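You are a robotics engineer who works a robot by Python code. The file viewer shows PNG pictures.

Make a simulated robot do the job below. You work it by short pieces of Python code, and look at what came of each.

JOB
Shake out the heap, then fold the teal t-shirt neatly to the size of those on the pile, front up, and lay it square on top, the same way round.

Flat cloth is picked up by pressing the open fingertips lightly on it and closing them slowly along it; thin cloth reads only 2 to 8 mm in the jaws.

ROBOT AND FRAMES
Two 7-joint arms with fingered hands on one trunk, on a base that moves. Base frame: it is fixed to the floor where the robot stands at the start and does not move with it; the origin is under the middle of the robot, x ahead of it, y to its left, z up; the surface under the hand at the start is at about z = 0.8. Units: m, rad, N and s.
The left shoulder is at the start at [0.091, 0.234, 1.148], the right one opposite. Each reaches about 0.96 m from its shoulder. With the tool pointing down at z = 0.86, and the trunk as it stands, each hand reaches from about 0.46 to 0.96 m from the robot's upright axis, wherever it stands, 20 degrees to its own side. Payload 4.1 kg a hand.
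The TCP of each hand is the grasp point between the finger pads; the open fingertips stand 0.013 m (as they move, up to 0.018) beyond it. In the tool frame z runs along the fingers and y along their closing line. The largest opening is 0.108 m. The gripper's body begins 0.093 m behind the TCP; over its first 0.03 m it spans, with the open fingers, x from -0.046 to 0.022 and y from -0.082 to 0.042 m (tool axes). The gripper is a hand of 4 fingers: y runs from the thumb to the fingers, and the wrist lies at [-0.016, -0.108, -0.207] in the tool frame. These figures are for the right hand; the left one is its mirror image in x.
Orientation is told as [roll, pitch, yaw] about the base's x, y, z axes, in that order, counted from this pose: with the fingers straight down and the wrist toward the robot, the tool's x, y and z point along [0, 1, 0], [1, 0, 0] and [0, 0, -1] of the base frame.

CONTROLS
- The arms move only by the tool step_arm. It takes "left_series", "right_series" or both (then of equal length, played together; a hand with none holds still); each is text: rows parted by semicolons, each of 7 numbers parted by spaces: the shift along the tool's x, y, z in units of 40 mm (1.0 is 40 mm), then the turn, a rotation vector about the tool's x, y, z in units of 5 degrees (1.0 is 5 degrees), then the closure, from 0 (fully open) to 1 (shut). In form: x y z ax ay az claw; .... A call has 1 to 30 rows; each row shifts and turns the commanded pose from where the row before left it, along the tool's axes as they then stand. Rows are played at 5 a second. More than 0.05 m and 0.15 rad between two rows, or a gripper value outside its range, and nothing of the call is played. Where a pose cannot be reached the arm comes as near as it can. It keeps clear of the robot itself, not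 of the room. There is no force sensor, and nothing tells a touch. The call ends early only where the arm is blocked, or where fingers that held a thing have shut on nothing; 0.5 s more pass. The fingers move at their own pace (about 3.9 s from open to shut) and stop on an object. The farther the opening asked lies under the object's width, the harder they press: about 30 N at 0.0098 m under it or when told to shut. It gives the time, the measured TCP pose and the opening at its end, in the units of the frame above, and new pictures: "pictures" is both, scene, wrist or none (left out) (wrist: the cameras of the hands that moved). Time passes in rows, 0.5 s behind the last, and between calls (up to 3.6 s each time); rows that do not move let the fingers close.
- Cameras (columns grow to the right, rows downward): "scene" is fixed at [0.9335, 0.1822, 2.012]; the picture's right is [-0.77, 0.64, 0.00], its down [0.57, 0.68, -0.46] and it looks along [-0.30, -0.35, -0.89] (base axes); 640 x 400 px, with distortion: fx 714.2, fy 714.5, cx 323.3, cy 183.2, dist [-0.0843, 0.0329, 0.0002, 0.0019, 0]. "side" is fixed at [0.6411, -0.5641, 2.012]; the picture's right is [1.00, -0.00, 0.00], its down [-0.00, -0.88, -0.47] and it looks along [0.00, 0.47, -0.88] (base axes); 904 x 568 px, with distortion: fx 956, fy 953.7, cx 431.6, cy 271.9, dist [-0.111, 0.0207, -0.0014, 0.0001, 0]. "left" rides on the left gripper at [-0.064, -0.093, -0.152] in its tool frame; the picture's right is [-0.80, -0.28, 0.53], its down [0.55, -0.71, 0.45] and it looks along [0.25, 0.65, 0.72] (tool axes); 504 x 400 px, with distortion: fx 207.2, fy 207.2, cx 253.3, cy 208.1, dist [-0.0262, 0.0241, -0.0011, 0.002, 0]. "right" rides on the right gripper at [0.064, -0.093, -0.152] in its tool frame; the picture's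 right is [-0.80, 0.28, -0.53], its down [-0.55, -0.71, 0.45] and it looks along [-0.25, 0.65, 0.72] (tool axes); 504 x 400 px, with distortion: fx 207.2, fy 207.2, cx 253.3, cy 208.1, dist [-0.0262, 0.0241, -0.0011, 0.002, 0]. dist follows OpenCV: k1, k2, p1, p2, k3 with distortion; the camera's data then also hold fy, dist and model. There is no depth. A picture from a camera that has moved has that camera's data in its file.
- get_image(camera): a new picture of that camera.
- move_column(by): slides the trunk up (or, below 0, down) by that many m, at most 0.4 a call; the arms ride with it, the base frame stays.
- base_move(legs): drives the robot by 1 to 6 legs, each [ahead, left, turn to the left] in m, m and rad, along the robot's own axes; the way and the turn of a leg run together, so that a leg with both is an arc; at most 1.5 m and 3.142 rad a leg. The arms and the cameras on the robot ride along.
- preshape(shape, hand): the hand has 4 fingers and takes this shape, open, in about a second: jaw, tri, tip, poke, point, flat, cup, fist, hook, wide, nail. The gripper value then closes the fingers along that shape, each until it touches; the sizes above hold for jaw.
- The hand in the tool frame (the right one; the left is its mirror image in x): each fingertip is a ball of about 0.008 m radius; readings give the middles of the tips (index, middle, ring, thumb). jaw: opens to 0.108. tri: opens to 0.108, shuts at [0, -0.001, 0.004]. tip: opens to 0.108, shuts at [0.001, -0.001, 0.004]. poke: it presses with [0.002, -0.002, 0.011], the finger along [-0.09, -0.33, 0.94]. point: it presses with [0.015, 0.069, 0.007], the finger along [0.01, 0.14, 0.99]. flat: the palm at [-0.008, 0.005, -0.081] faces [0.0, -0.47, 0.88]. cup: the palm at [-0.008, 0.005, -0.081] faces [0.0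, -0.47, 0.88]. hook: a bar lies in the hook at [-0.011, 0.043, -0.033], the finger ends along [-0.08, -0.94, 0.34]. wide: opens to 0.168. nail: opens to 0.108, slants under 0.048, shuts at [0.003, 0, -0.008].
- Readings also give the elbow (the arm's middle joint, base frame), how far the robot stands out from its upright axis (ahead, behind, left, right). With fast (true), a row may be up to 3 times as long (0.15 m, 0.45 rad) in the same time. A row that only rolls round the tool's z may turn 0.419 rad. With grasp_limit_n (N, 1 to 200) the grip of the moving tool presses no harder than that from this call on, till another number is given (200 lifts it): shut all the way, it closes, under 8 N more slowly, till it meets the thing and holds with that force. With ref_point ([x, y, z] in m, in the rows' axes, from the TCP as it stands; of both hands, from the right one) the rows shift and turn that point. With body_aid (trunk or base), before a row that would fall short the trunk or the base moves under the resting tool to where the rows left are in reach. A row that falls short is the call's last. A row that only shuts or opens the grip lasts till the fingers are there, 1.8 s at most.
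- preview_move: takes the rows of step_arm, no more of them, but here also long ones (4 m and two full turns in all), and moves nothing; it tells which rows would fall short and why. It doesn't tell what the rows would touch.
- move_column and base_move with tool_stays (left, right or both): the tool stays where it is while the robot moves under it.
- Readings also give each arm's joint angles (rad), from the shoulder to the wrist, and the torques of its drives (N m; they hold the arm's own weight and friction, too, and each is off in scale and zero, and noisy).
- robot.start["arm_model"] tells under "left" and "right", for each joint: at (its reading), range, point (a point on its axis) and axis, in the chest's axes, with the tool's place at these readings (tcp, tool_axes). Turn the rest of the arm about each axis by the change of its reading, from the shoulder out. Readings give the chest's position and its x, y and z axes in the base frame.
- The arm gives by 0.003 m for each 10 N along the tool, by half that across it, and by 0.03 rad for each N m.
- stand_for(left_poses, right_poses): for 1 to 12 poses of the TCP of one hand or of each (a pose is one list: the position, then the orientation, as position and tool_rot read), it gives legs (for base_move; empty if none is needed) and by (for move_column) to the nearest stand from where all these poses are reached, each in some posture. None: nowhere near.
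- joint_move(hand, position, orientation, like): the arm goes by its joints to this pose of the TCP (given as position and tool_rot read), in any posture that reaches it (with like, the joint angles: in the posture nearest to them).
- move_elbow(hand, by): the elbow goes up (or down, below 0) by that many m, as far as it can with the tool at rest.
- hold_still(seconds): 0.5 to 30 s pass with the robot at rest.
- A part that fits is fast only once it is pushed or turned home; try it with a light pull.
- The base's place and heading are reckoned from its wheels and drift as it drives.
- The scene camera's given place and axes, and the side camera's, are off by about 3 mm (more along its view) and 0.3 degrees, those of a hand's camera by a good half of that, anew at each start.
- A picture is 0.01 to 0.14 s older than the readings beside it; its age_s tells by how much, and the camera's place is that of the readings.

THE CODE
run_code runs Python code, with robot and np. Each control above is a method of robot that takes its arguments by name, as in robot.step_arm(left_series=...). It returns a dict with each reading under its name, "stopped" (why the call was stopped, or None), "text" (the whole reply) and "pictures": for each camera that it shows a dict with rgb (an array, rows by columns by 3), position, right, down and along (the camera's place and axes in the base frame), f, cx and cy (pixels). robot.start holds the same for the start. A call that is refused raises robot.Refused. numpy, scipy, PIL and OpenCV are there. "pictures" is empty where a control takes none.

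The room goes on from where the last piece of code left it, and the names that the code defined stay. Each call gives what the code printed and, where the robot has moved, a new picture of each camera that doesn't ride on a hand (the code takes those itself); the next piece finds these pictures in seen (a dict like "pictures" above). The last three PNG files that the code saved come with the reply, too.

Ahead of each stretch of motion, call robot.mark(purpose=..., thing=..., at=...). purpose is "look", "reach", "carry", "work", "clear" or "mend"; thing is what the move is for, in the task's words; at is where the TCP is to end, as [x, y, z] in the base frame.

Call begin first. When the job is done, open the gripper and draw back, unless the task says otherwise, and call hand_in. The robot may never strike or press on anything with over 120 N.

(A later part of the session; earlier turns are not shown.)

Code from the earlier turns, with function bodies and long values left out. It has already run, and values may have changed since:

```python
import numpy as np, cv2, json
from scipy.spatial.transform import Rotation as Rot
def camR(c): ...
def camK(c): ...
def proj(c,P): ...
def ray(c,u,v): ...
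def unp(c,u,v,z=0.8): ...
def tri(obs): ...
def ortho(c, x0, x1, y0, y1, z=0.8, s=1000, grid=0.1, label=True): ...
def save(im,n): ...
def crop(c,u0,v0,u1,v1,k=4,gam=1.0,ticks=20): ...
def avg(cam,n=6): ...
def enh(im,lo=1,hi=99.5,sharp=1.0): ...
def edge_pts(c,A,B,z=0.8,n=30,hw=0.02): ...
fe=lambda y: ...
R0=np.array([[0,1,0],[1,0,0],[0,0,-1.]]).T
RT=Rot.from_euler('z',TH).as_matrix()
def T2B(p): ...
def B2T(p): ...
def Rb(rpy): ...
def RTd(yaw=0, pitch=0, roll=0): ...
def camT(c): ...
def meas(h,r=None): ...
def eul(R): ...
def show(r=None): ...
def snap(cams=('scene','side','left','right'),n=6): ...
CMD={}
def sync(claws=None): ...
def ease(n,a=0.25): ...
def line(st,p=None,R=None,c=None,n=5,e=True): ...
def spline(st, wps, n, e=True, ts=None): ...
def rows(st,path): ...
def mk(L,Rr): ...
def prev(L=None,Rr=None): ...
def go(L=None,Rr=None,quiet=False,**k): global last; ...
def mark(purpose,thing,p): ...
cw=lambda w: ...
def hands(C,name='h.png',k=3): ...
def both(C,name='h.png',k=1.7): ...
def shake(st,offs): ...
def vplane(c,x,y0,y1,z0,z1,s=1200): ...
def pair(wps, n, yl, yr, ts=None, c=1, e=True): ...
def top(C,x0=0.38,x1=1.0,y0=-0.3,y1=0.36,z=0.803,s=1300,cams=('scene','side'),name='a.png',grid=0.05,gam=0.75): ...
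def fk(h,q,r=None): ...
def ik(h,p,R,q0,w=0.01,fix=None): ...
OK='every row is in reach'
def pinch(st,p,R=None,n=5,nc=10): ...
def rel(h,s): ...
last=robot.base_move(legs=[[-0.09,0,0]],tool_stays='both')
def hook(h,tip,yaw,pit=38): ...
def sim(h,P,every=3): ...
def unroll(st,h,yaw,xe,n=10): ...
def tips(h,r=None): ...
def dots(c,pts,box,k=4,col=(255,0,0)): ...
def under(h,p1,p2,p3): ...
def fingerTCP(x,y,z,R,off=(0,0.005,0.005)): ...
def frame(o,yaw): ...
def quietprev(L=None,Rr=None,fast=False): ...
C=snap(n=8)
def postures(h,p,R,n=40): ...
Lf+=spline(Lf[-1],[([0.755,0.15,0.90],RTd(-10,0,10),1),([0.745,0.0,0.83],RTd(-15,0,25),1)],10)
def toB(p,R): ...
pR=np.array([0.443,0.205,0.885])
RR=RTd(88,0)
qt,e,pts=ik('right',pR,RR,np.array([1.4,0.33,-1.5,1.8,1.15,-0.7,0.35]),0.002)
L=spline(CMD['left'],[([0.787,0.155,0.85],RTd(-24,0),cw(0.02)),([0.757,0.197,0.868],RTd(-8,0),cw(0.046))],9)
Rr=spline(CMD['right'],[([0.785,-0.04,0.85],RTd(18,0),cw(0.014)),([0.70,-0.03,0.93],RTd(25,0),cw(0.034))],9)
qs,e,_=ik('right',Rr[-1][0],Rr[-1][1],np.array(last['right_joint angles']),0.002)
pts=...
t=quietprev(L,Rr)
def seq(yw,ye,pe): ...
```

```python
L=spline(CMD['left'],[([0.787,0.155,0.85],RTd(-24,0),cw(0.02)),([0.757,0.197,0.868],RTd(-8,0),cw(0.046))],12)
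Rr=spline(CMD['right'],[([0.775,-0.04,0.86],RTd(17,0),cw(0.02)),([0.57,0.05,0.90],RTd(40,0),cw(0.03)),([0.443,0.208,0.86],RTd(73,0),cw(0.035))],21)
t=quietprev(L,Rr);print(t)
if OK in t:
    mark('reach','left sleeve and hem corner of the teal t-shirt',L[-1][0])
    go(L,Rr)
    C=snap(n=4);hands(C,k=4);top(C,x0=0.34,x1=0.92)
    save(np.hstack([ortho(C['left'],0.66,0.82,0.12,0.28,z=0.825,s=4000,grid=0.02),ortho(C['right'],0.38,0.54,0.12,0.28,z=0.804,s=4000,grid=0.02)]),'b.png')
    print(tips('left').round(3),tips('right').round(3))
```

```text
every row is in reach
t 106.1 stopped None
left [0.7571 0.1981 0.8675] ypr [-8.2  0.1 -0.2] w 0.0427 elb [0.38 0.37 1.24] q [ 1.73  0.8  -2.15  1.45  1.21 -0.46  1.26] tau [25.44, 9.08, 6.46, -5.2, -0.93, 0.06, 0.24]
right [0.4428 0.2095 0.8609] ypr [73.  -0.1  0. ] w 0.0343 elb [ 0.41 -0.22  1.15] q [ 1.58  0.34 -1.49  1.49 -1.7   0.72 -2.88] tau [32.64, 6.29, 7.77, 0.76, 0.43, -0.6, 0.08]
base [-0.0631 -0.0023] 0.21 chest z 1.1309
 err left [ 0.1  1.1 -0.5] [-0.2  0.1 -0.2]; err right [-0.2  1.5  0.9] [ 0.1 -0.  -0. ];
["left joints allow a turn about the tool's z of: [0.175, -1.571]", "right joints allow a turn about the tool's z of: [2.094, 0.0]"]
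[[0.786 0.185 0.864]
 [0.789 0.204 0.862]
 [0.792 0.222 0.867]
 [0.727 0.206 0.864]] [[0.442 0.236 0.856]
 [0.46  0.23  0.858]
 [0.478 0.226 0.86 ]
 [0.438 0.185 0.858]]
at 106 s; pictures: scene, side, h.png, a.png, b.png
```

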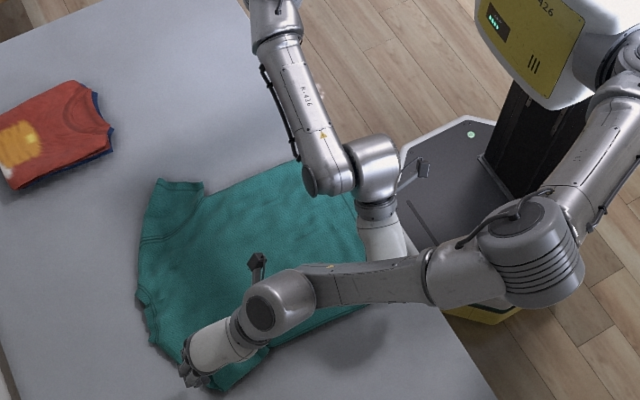

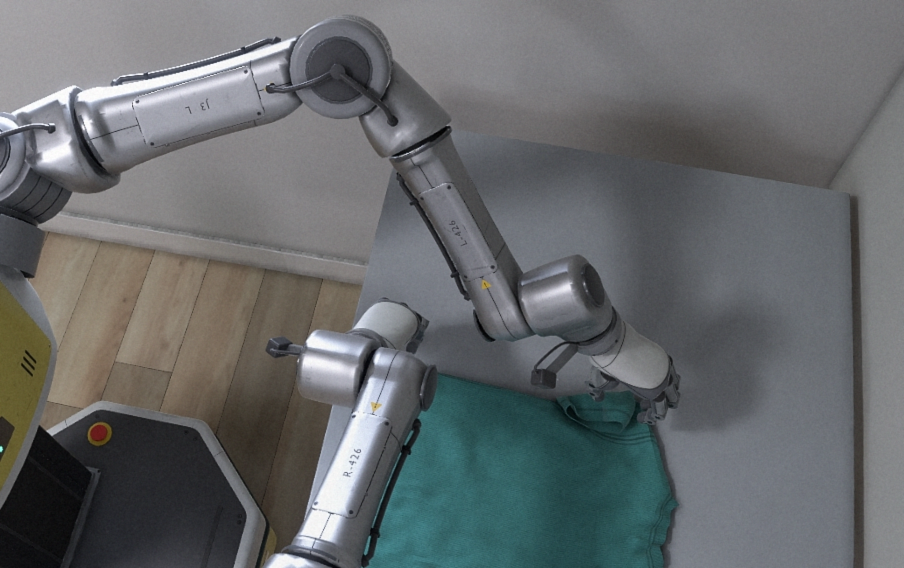

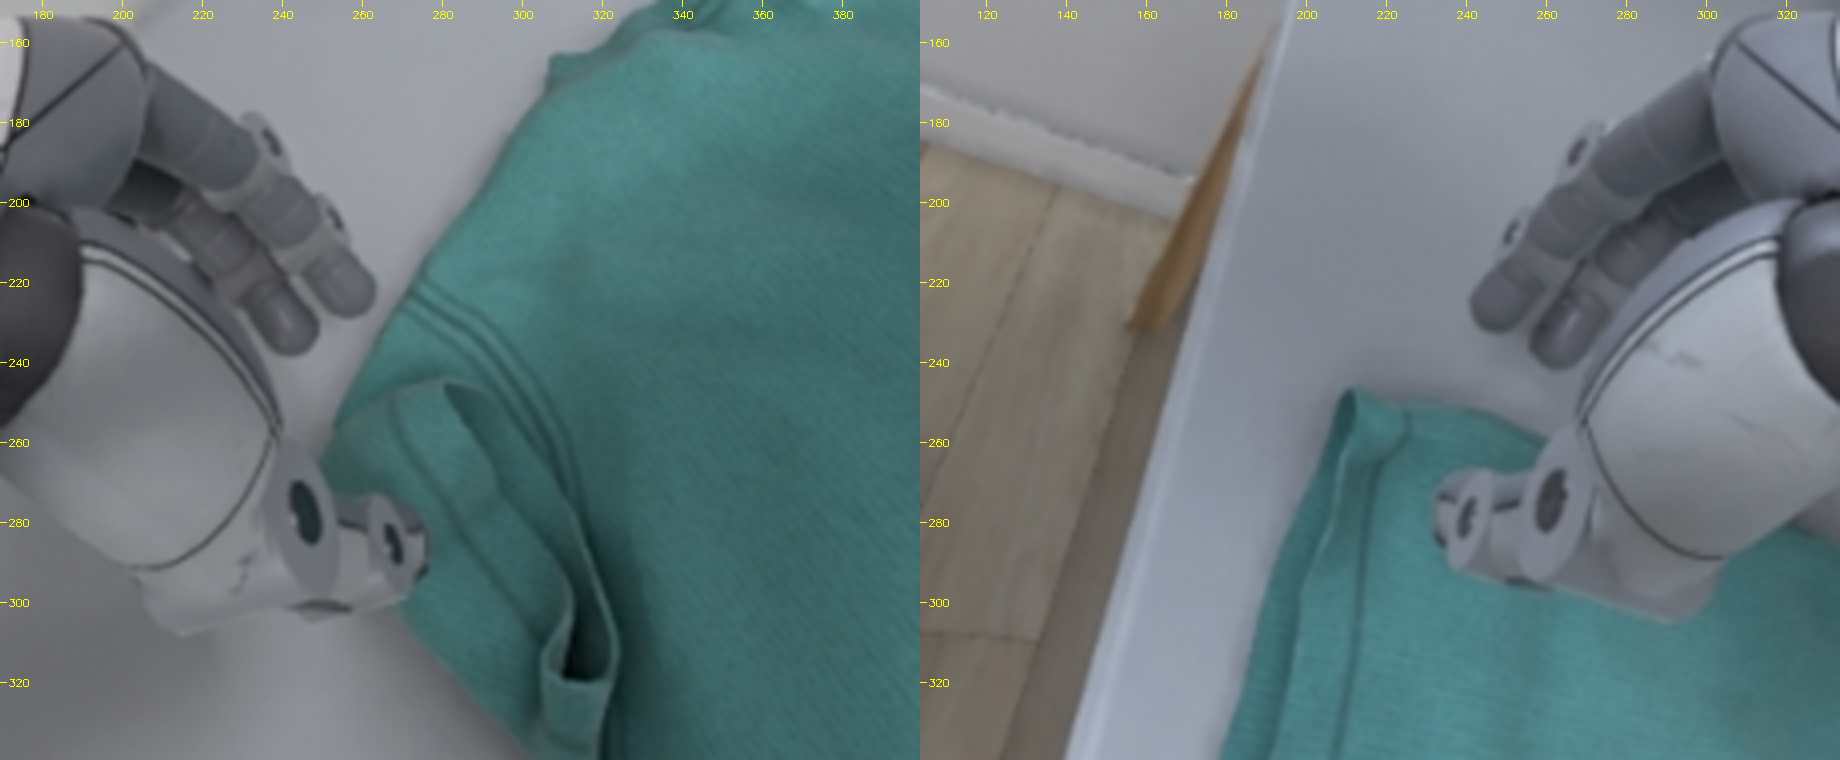

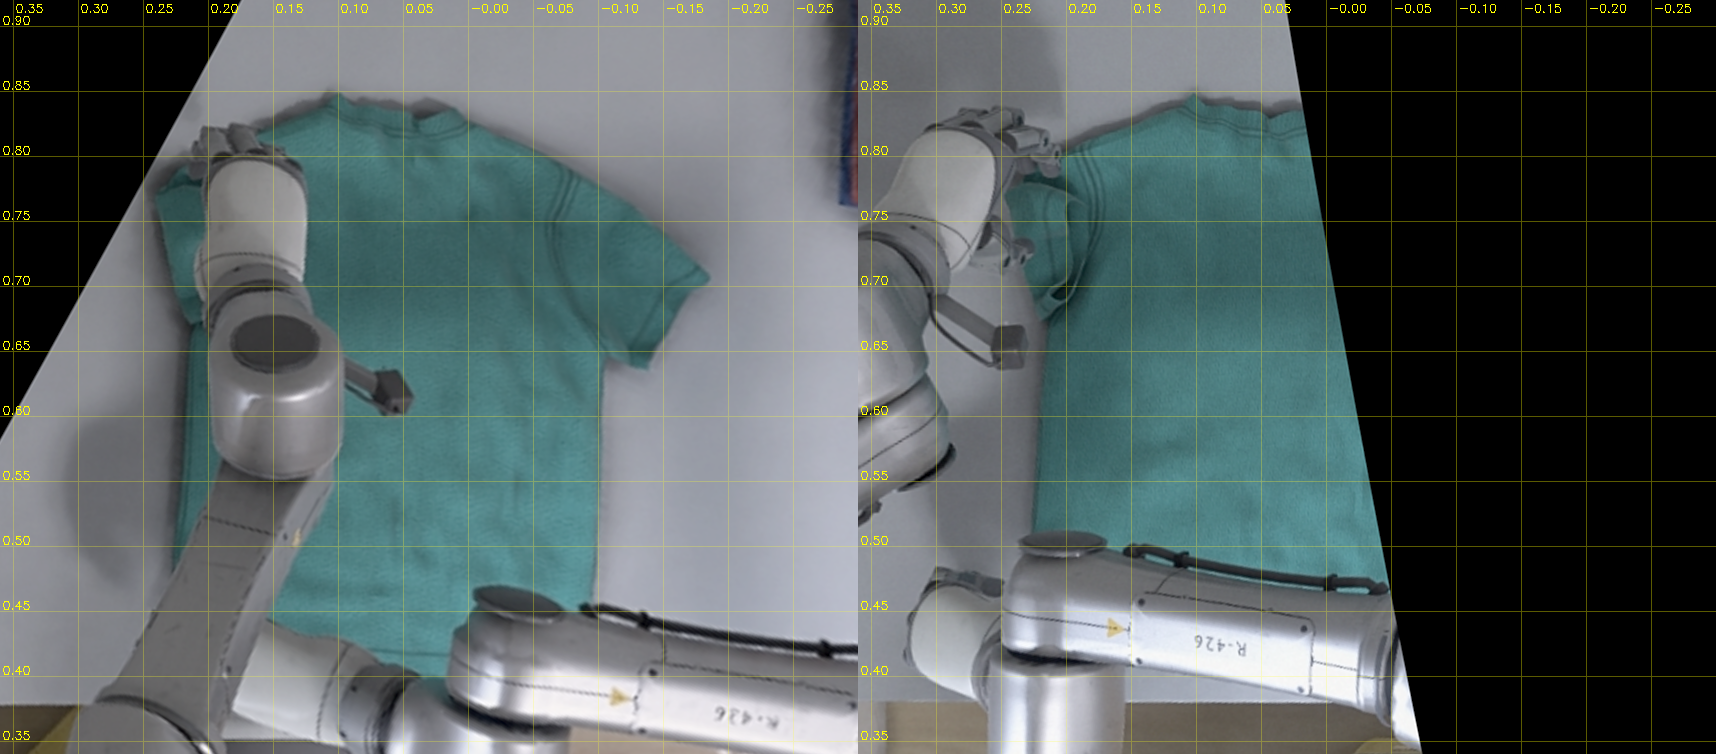

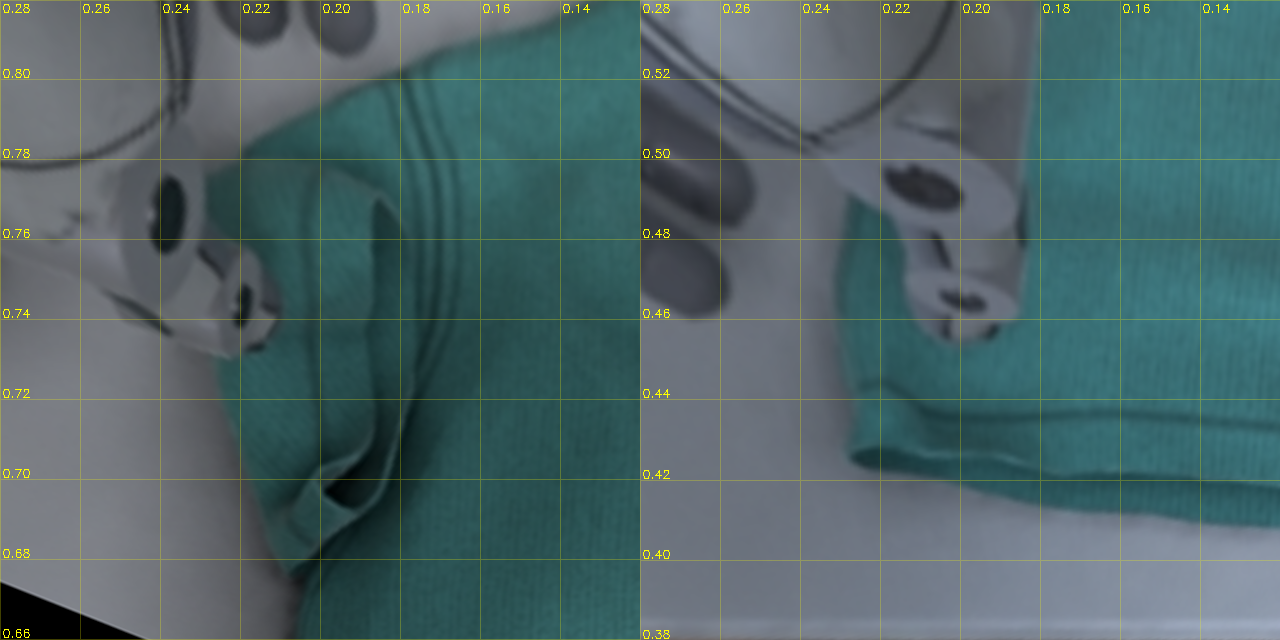

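```python
L=line(CMD['left'],[0.756,0.199,0.8235],n=5);L+=line(L[-1],[0.754,0.199,0.8235],c=1,n=10,e=False)
d=np.array([np.cos(np.radians(73)),np.sin(np.radians(73)),0])
p=np.array([0.441,0.2135,0.811])
Rr=line(CMD['right'],p,n=5);Rr+=line(Rr[-1],p-0.016*d,c=1,n=9,e=False)
t=quietprev(L,Rr);print(t)
if OK in t:
    mark('reach','left sleeve and hem corner of the teal t-shirt',L[-1][0])
    go(L,Rr)
    C=snap(n=1);hands(C,k=4)
    print(last['left_fingertips'],last['right_fingertips'])
```

```text
every row is in reach
t 109.6 stopped None
left [0.7532 0.1999 0.823 ] ypr [-8.3  0.1 -0.1] w 0.009 elb [0.38 0.37 1.21] q [ 1.64  0.78 -2.14  1.42  1.07 -0.43  1.36] tau [25.8, 9.46, 5.38, -6.28, -0.78, 0.1, 0.33]
right [0.4354 0.1991 0.8133] ypr [73.  -0.2  0. ] w 0.0032 elb [ 0.41 -0.23  1.12] q [ 1.51  0.33 -1.54  1.5  -1.79  0.66 -2.84] tau [29.25, 5.25, 6.41, -0.03, 0.24, -0.15, -0.03]
base [-0.0631 -0.0023] 0.21 chest z 1.1313
 err left [-0.8  0.9 -0.5] [-0.1  0.1 -0.3]; err right [-0.9  0.9  2.3] [ 0.2 -0.1 -0. ];
["left joints allow a turn about the tool's z of: [0.175, -1.571]", "right joints allow a turn about the tool's z of: [2.269, 0.0]"]
[[-0.0061, 0.0152, 0.0043], [0.0101, 0.0086, 0.0019], [0.0275, 0.0088, 0.0019], [-0.0037, 0.0023, -0.0018]] [[0.0099, 0.0109, 0.0051], [-0.0109, 0.0085, 0.0031], [-0.0276, 0.0039, 0.0004], [0.0031, 0.0003, -0.0006]]
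at 110 s; pictures: scene, side, h.png
```

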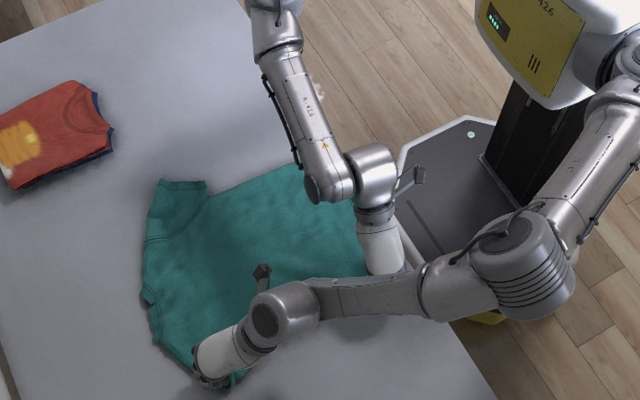

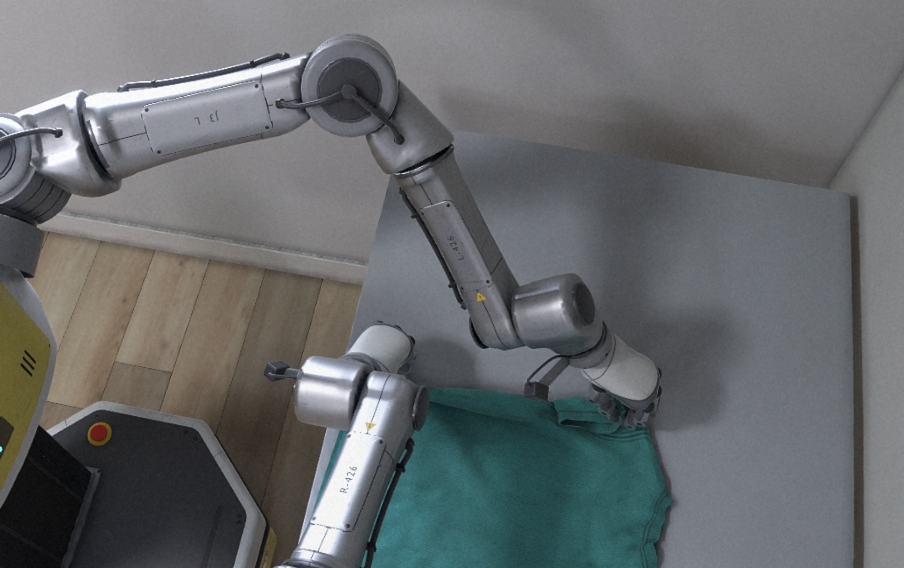

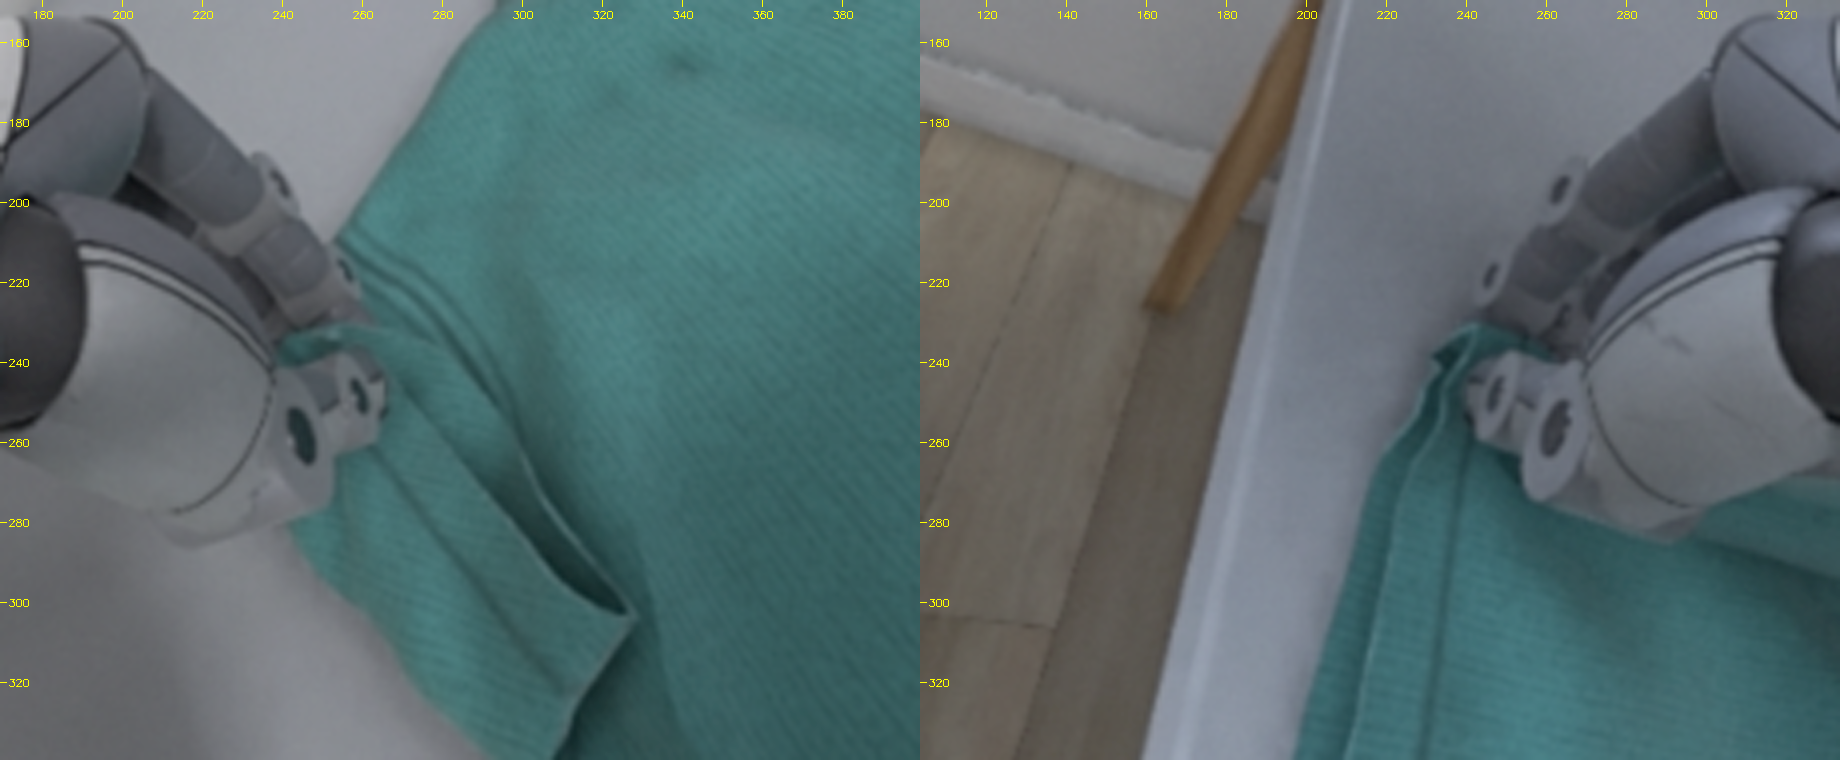

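```python
L=spline(CMD['left'],[([0.75,0.19,0.865],RTd(-9,0,2),1),([0.738,0.125,0.90],RTd(-12,0,8),1),([0.728,0.06,0.872],RTd(-15,0,12),1),([0.724,0.028,0.832],RTd(-16,0,14),1)],16)
Rr=spline(CMD['right'],[([0.436,0.192,0.835],RTd(73,-3),1),([0.435,0.158,0.856],RTd(71,-12),1),([0.434,0.125,0.846],RTd(68,-22),1),([0.434,0.108,0.828],RTd(67,-28),1)],16)
t=quietprev(L,Rr);print(t)
if OK in t:
    mark('work','fold the left side of the teal t-shirt in',L[-1][0])
    go(L,Rr)
    C=snap(n=3);both(C);top(C,x0=0.34,x1=0.92,z=0.81)
```

```text
every row is in reach
t 114.2 stopped None
left [0.7232 0.0291 0.831 ] ypr [-15.9   0.1  13.9] w 0.0074 elb [0.41 0.24 1.22] q [ 1.77  0.46 -2.16  1.44  1.03 -0.71  1.46] tau [25.2, 10.99, 5.32, -5.91, -1.08, -0.14, 0.18]
right [0.4338 0.1085 0.8285] ypr [ 67.1 -28.1  -0.1] w 0.0 elb [ 0.36 -0.4   1.03] q [ 1.1   0.7  -1.28  1.97 -2.51  0.48 -2.47] tau [28.32, 5.33, 7.76, 3.07, 0.39, -0.79, 0.02]
base [-0.0631 -0.0023] 0.21 chest z 1.1294
 err left [-0.8  1.1 -1. ] [-0.   0.1  0.1]; err right [-0.2  0.5  0.5] [ 0.  -0.1  0.1];
["left joints allow a turn about the tool's z of: [0.349, -1.396]", "right joints allow a turn about the tool's z of: [0.698, -1.222]"]
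at 114 s; pictures: scene, side, h.png, a.png
```

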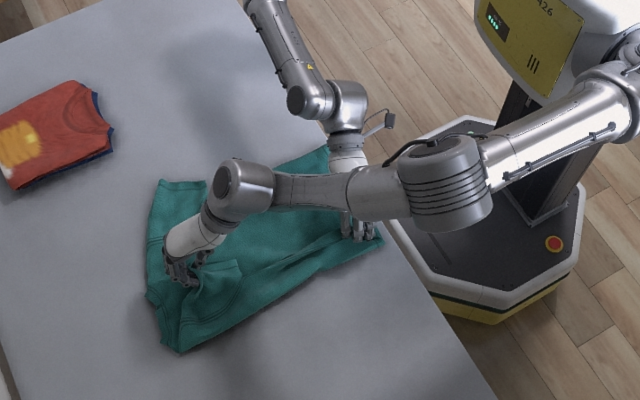

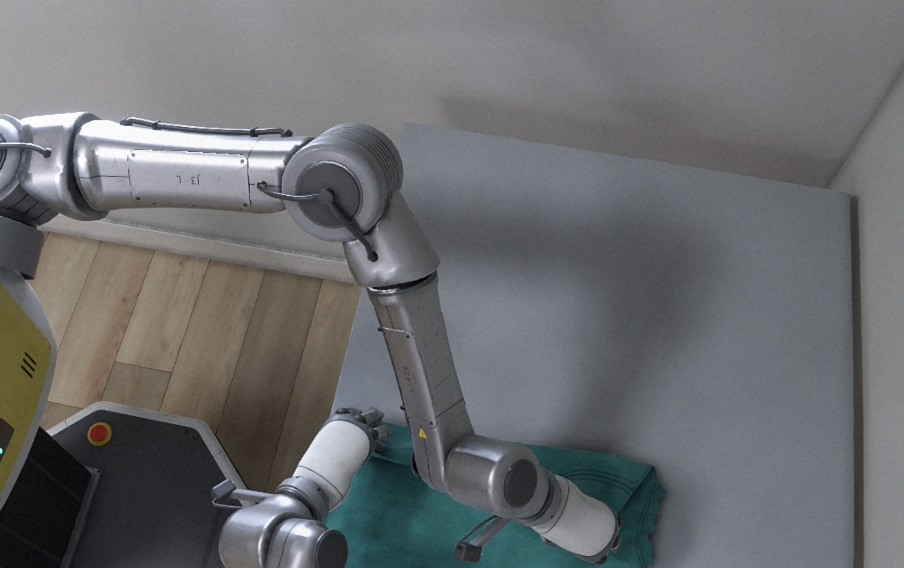

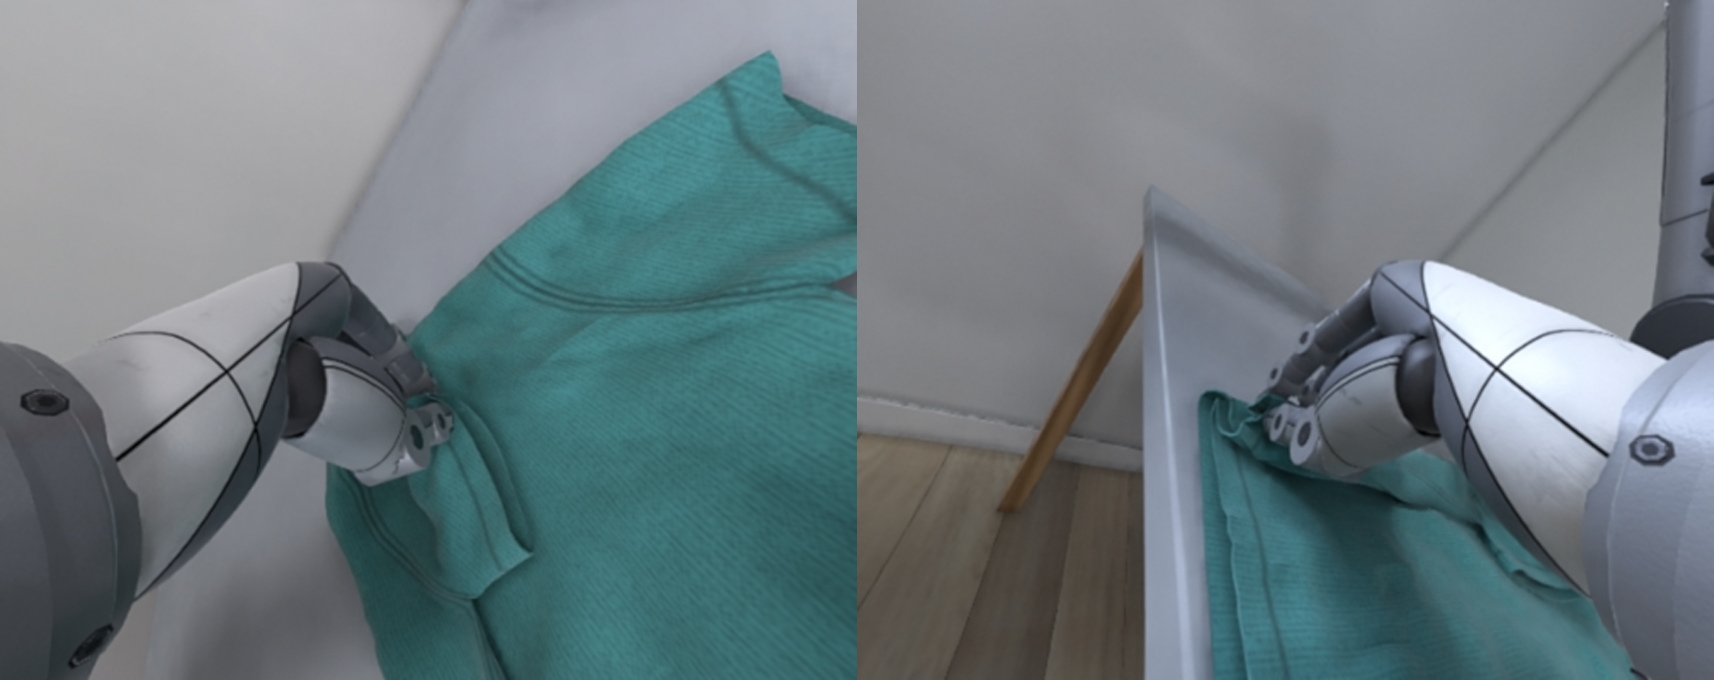

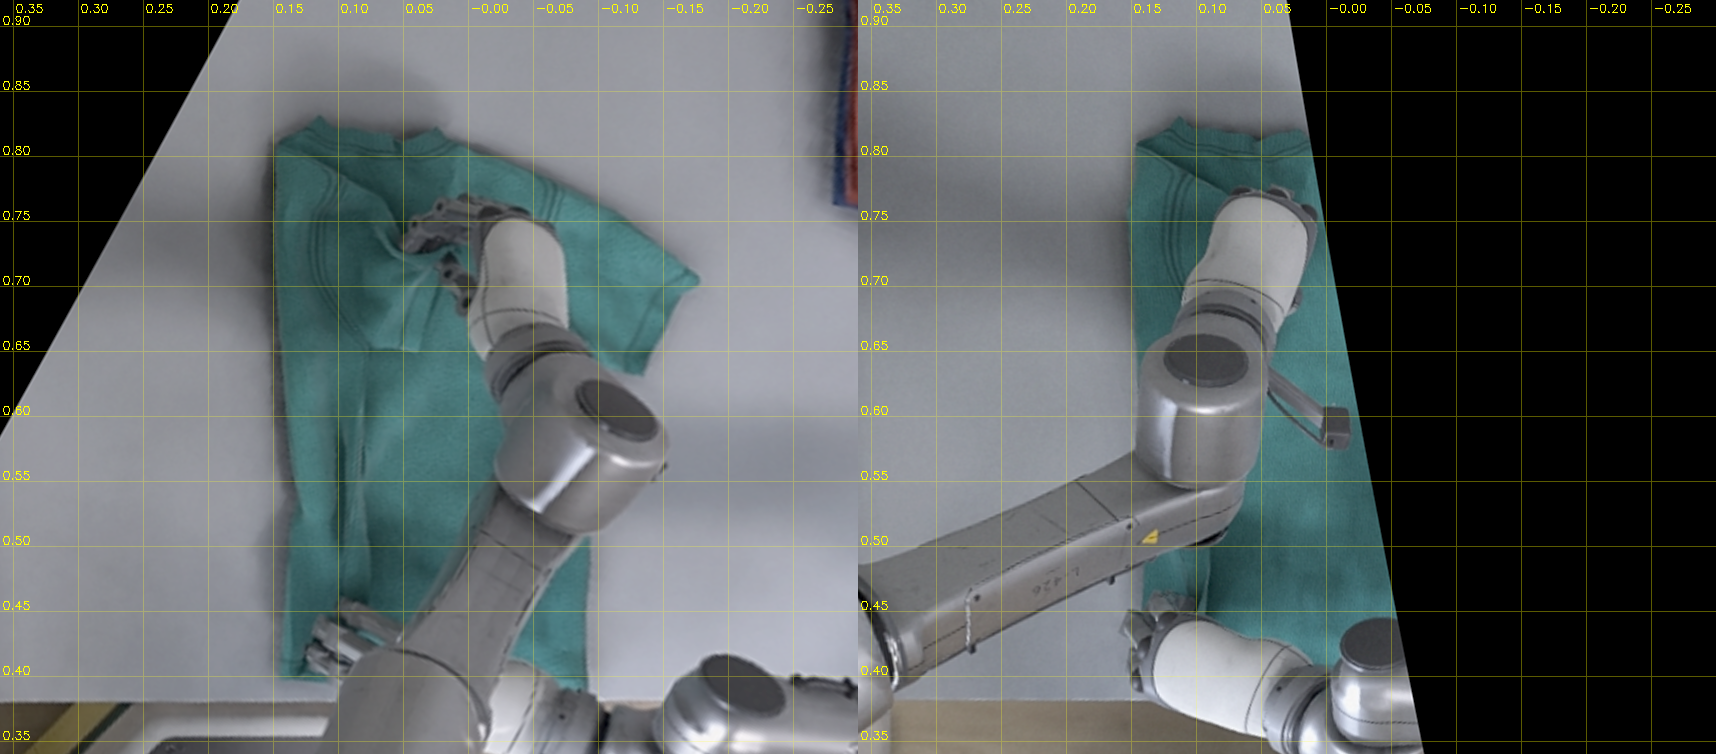

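```python
L=spline(CMD['left'],[([0.724,0.046,0.858],None,1),([0.722,0.052,0.828],None,1)],7)
Rr=spline(CMD['right'],[([0.433,0.121,0.840],RTd(68,-32),1),([0.432,0.123,0.827],RTd(68,-38),1)],7)
t=quietprev(L,Rr);print(t)
if OK in t:
    mark('work','fold the left side of the teal t-shirt in',L[-1][0])
    go(L,Rr)
    C=snap(n=3);hands(C,k=4);top(C,x0=0.34,x1=0.92,z=0.81)
```

```text
every row is in reach
t 116.1 stopped None
left [0.7216 0.0531 0.8268] ypr [-15.9   0.1  14. ] w 0.0076 elb [0.41 0.26 1.22] q [ 1.76  0.5  -2.17  1.48  0.97 -0.7   1.48] tau [25.65, 9.78, 4.4, -5.75, -0.92, -0.23, 0.16]
right [0.4316 0.1236 0.8274] ypr [ 68.2 -38.1  -0.2] w 0.0 elb [ 0.33 -0.41  0.97] q [ 0.94  0.67 -1.18  1.96 -2.68  0.34 -2.48] tau [26.44, 4.07, 7.22, 5.65, 0.46, -0.69, 0.07]
base [-0.0631 -0.0023] 0.21 chest z 1.131
 err left [-0.4  1.1 -1.2] [0.  0.1 0.1]; err right [-0.4  0.6  0.4] [ 0.  -0.2  0.1];
["left joints allow a turn about the tool's z of: [0.349, -1.571]", "right joints allow a turn about the tool's z of: [0.698, -1.745]"]
at 116 s; pictures: scene, side, h.png, a.png
```

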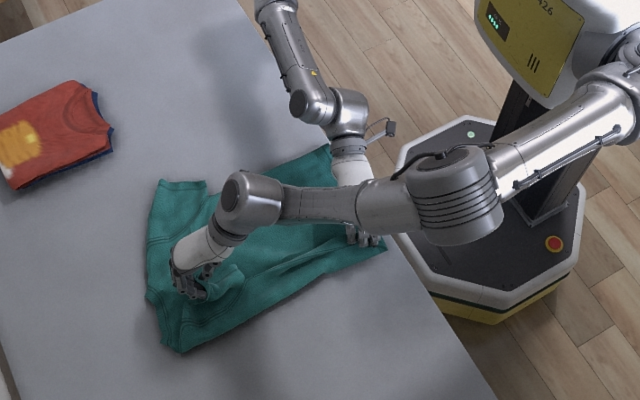

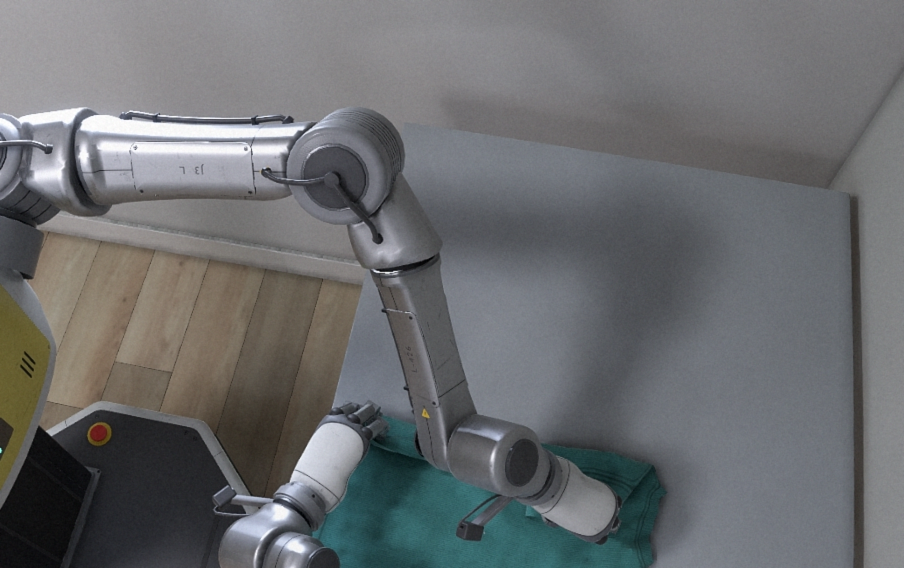

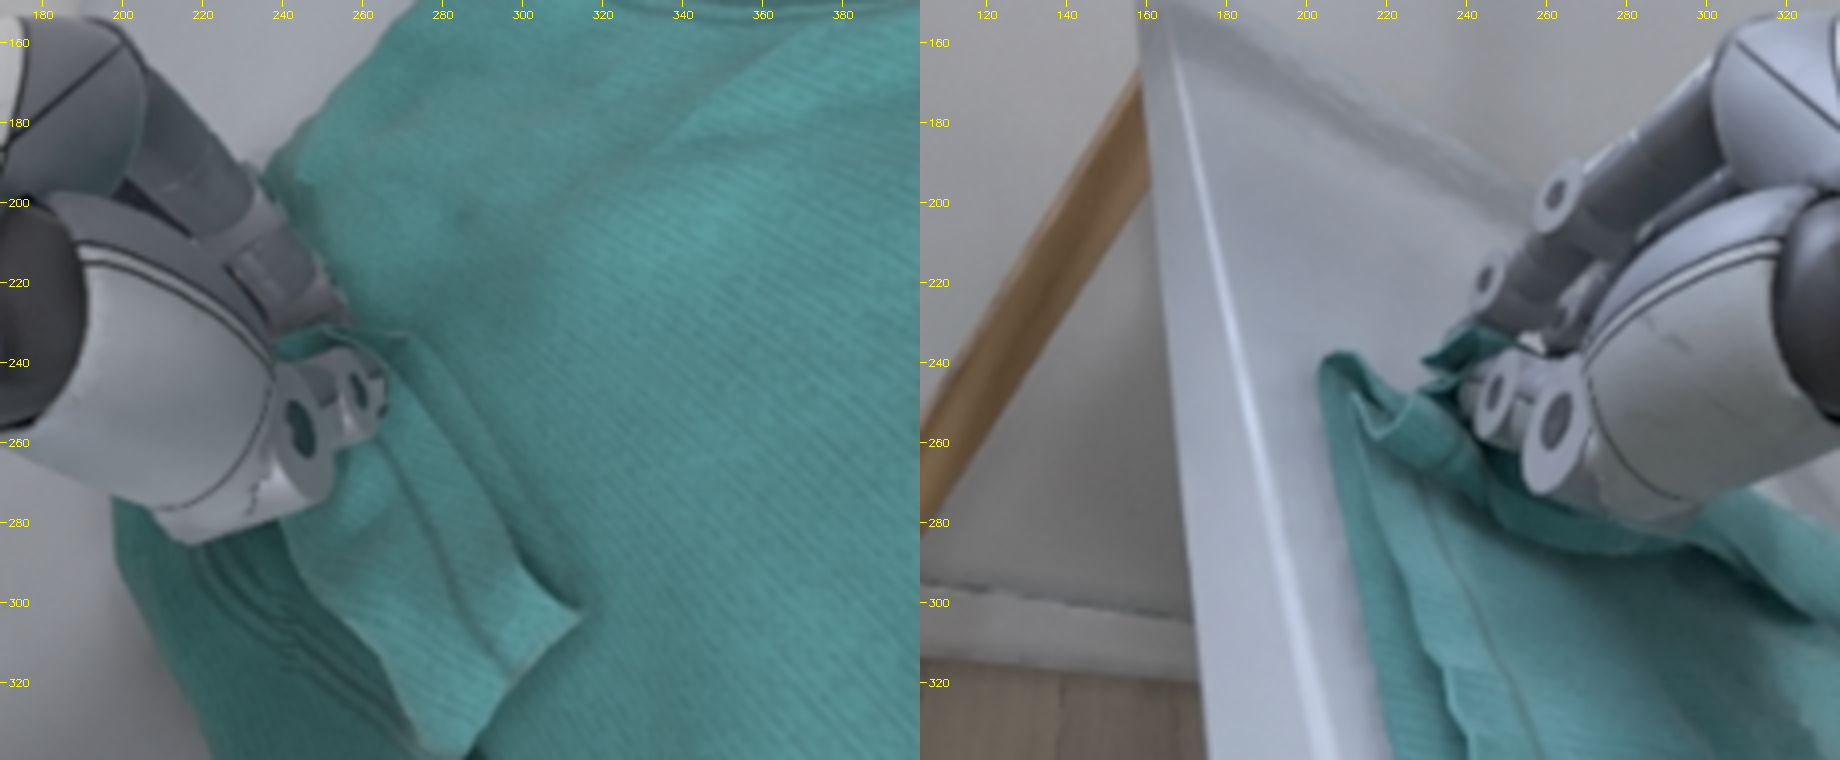

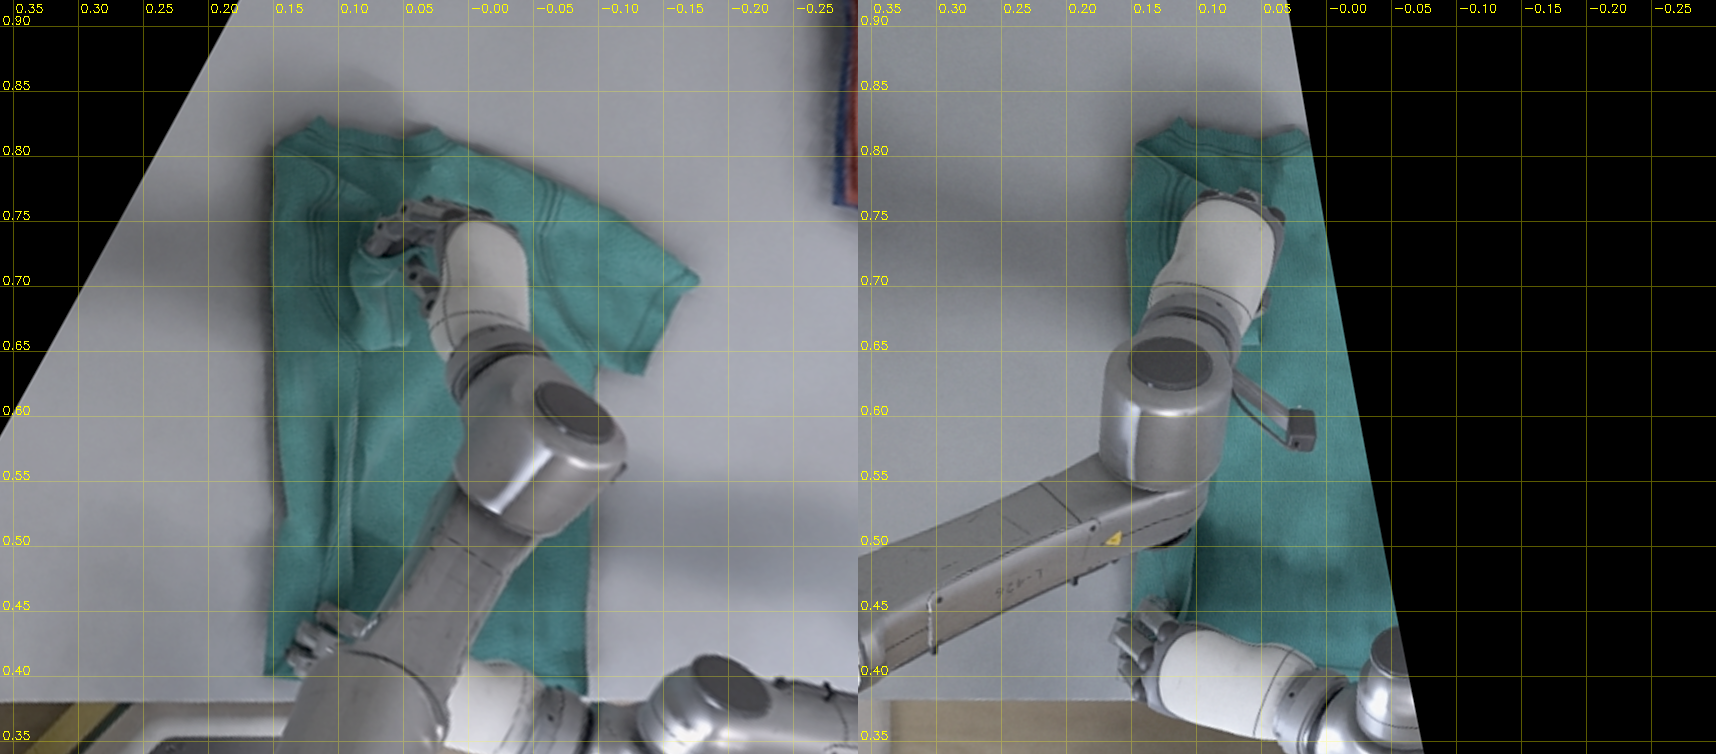

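```python
L=spline(CMD['left'],[([0.726,0.085,0.885],RTd(-13,0,10),1),([0.73,0.15,0.918],RTd(-11,0,5),1)],7)
L+=spline(L[-1],[([0.728,0.10,0.885],RTd(-13,0,10),1),([0.724,0.066,0.852],RTd(-15,0,13),1),([0.722,0.049,0.827],RTd(-16,0,14),1)],9)
t=quietprev(L,None);print(t)
if OK in t:
    mark('mend','left sleeve of the teal t-shirt',L[-1][0])
    go(L,None)
    C=snap(n=3);hands(C,k=4);top(C,x0=0.34,x1=0.92,z=0.81)
```

```text
every row is in reach
t 119.8 stopped None
left [0.7215 0.05   0.8264] ypr [-15.8  -0.1  13.9] w 0.0074 elb [0.41 0.26 1.22] q [ 1.75  0.5  -2.15  1.47  0.97 -0.71  1.48] tau [25.64, 10.32, 5.66, -5.27, -0.99, -0.15, 0.18]
right [0.4318 0.1237 0.8279] ypr [ 68.2 -38.   -0.2] w 0.0 elb [ 0.33 -0.41  0.98] q [ 0.94  0.67 -1.18  1.96 -2.67  0.35 -2.48] tau [25.93, 4.5, 7.37, 4.64, 0.36, -0.85, 0.09]
base [-0.0631 -0.0023] 0.21 chest z 1.131
 err left [-0.5  1.  -0.6] [-0.1 -0.1  0.2];
["left joints allow a turn about the tool's z of: [0.349, -1.571]"]
at 120 s; pictures: scene, side, h.png, a.png
```

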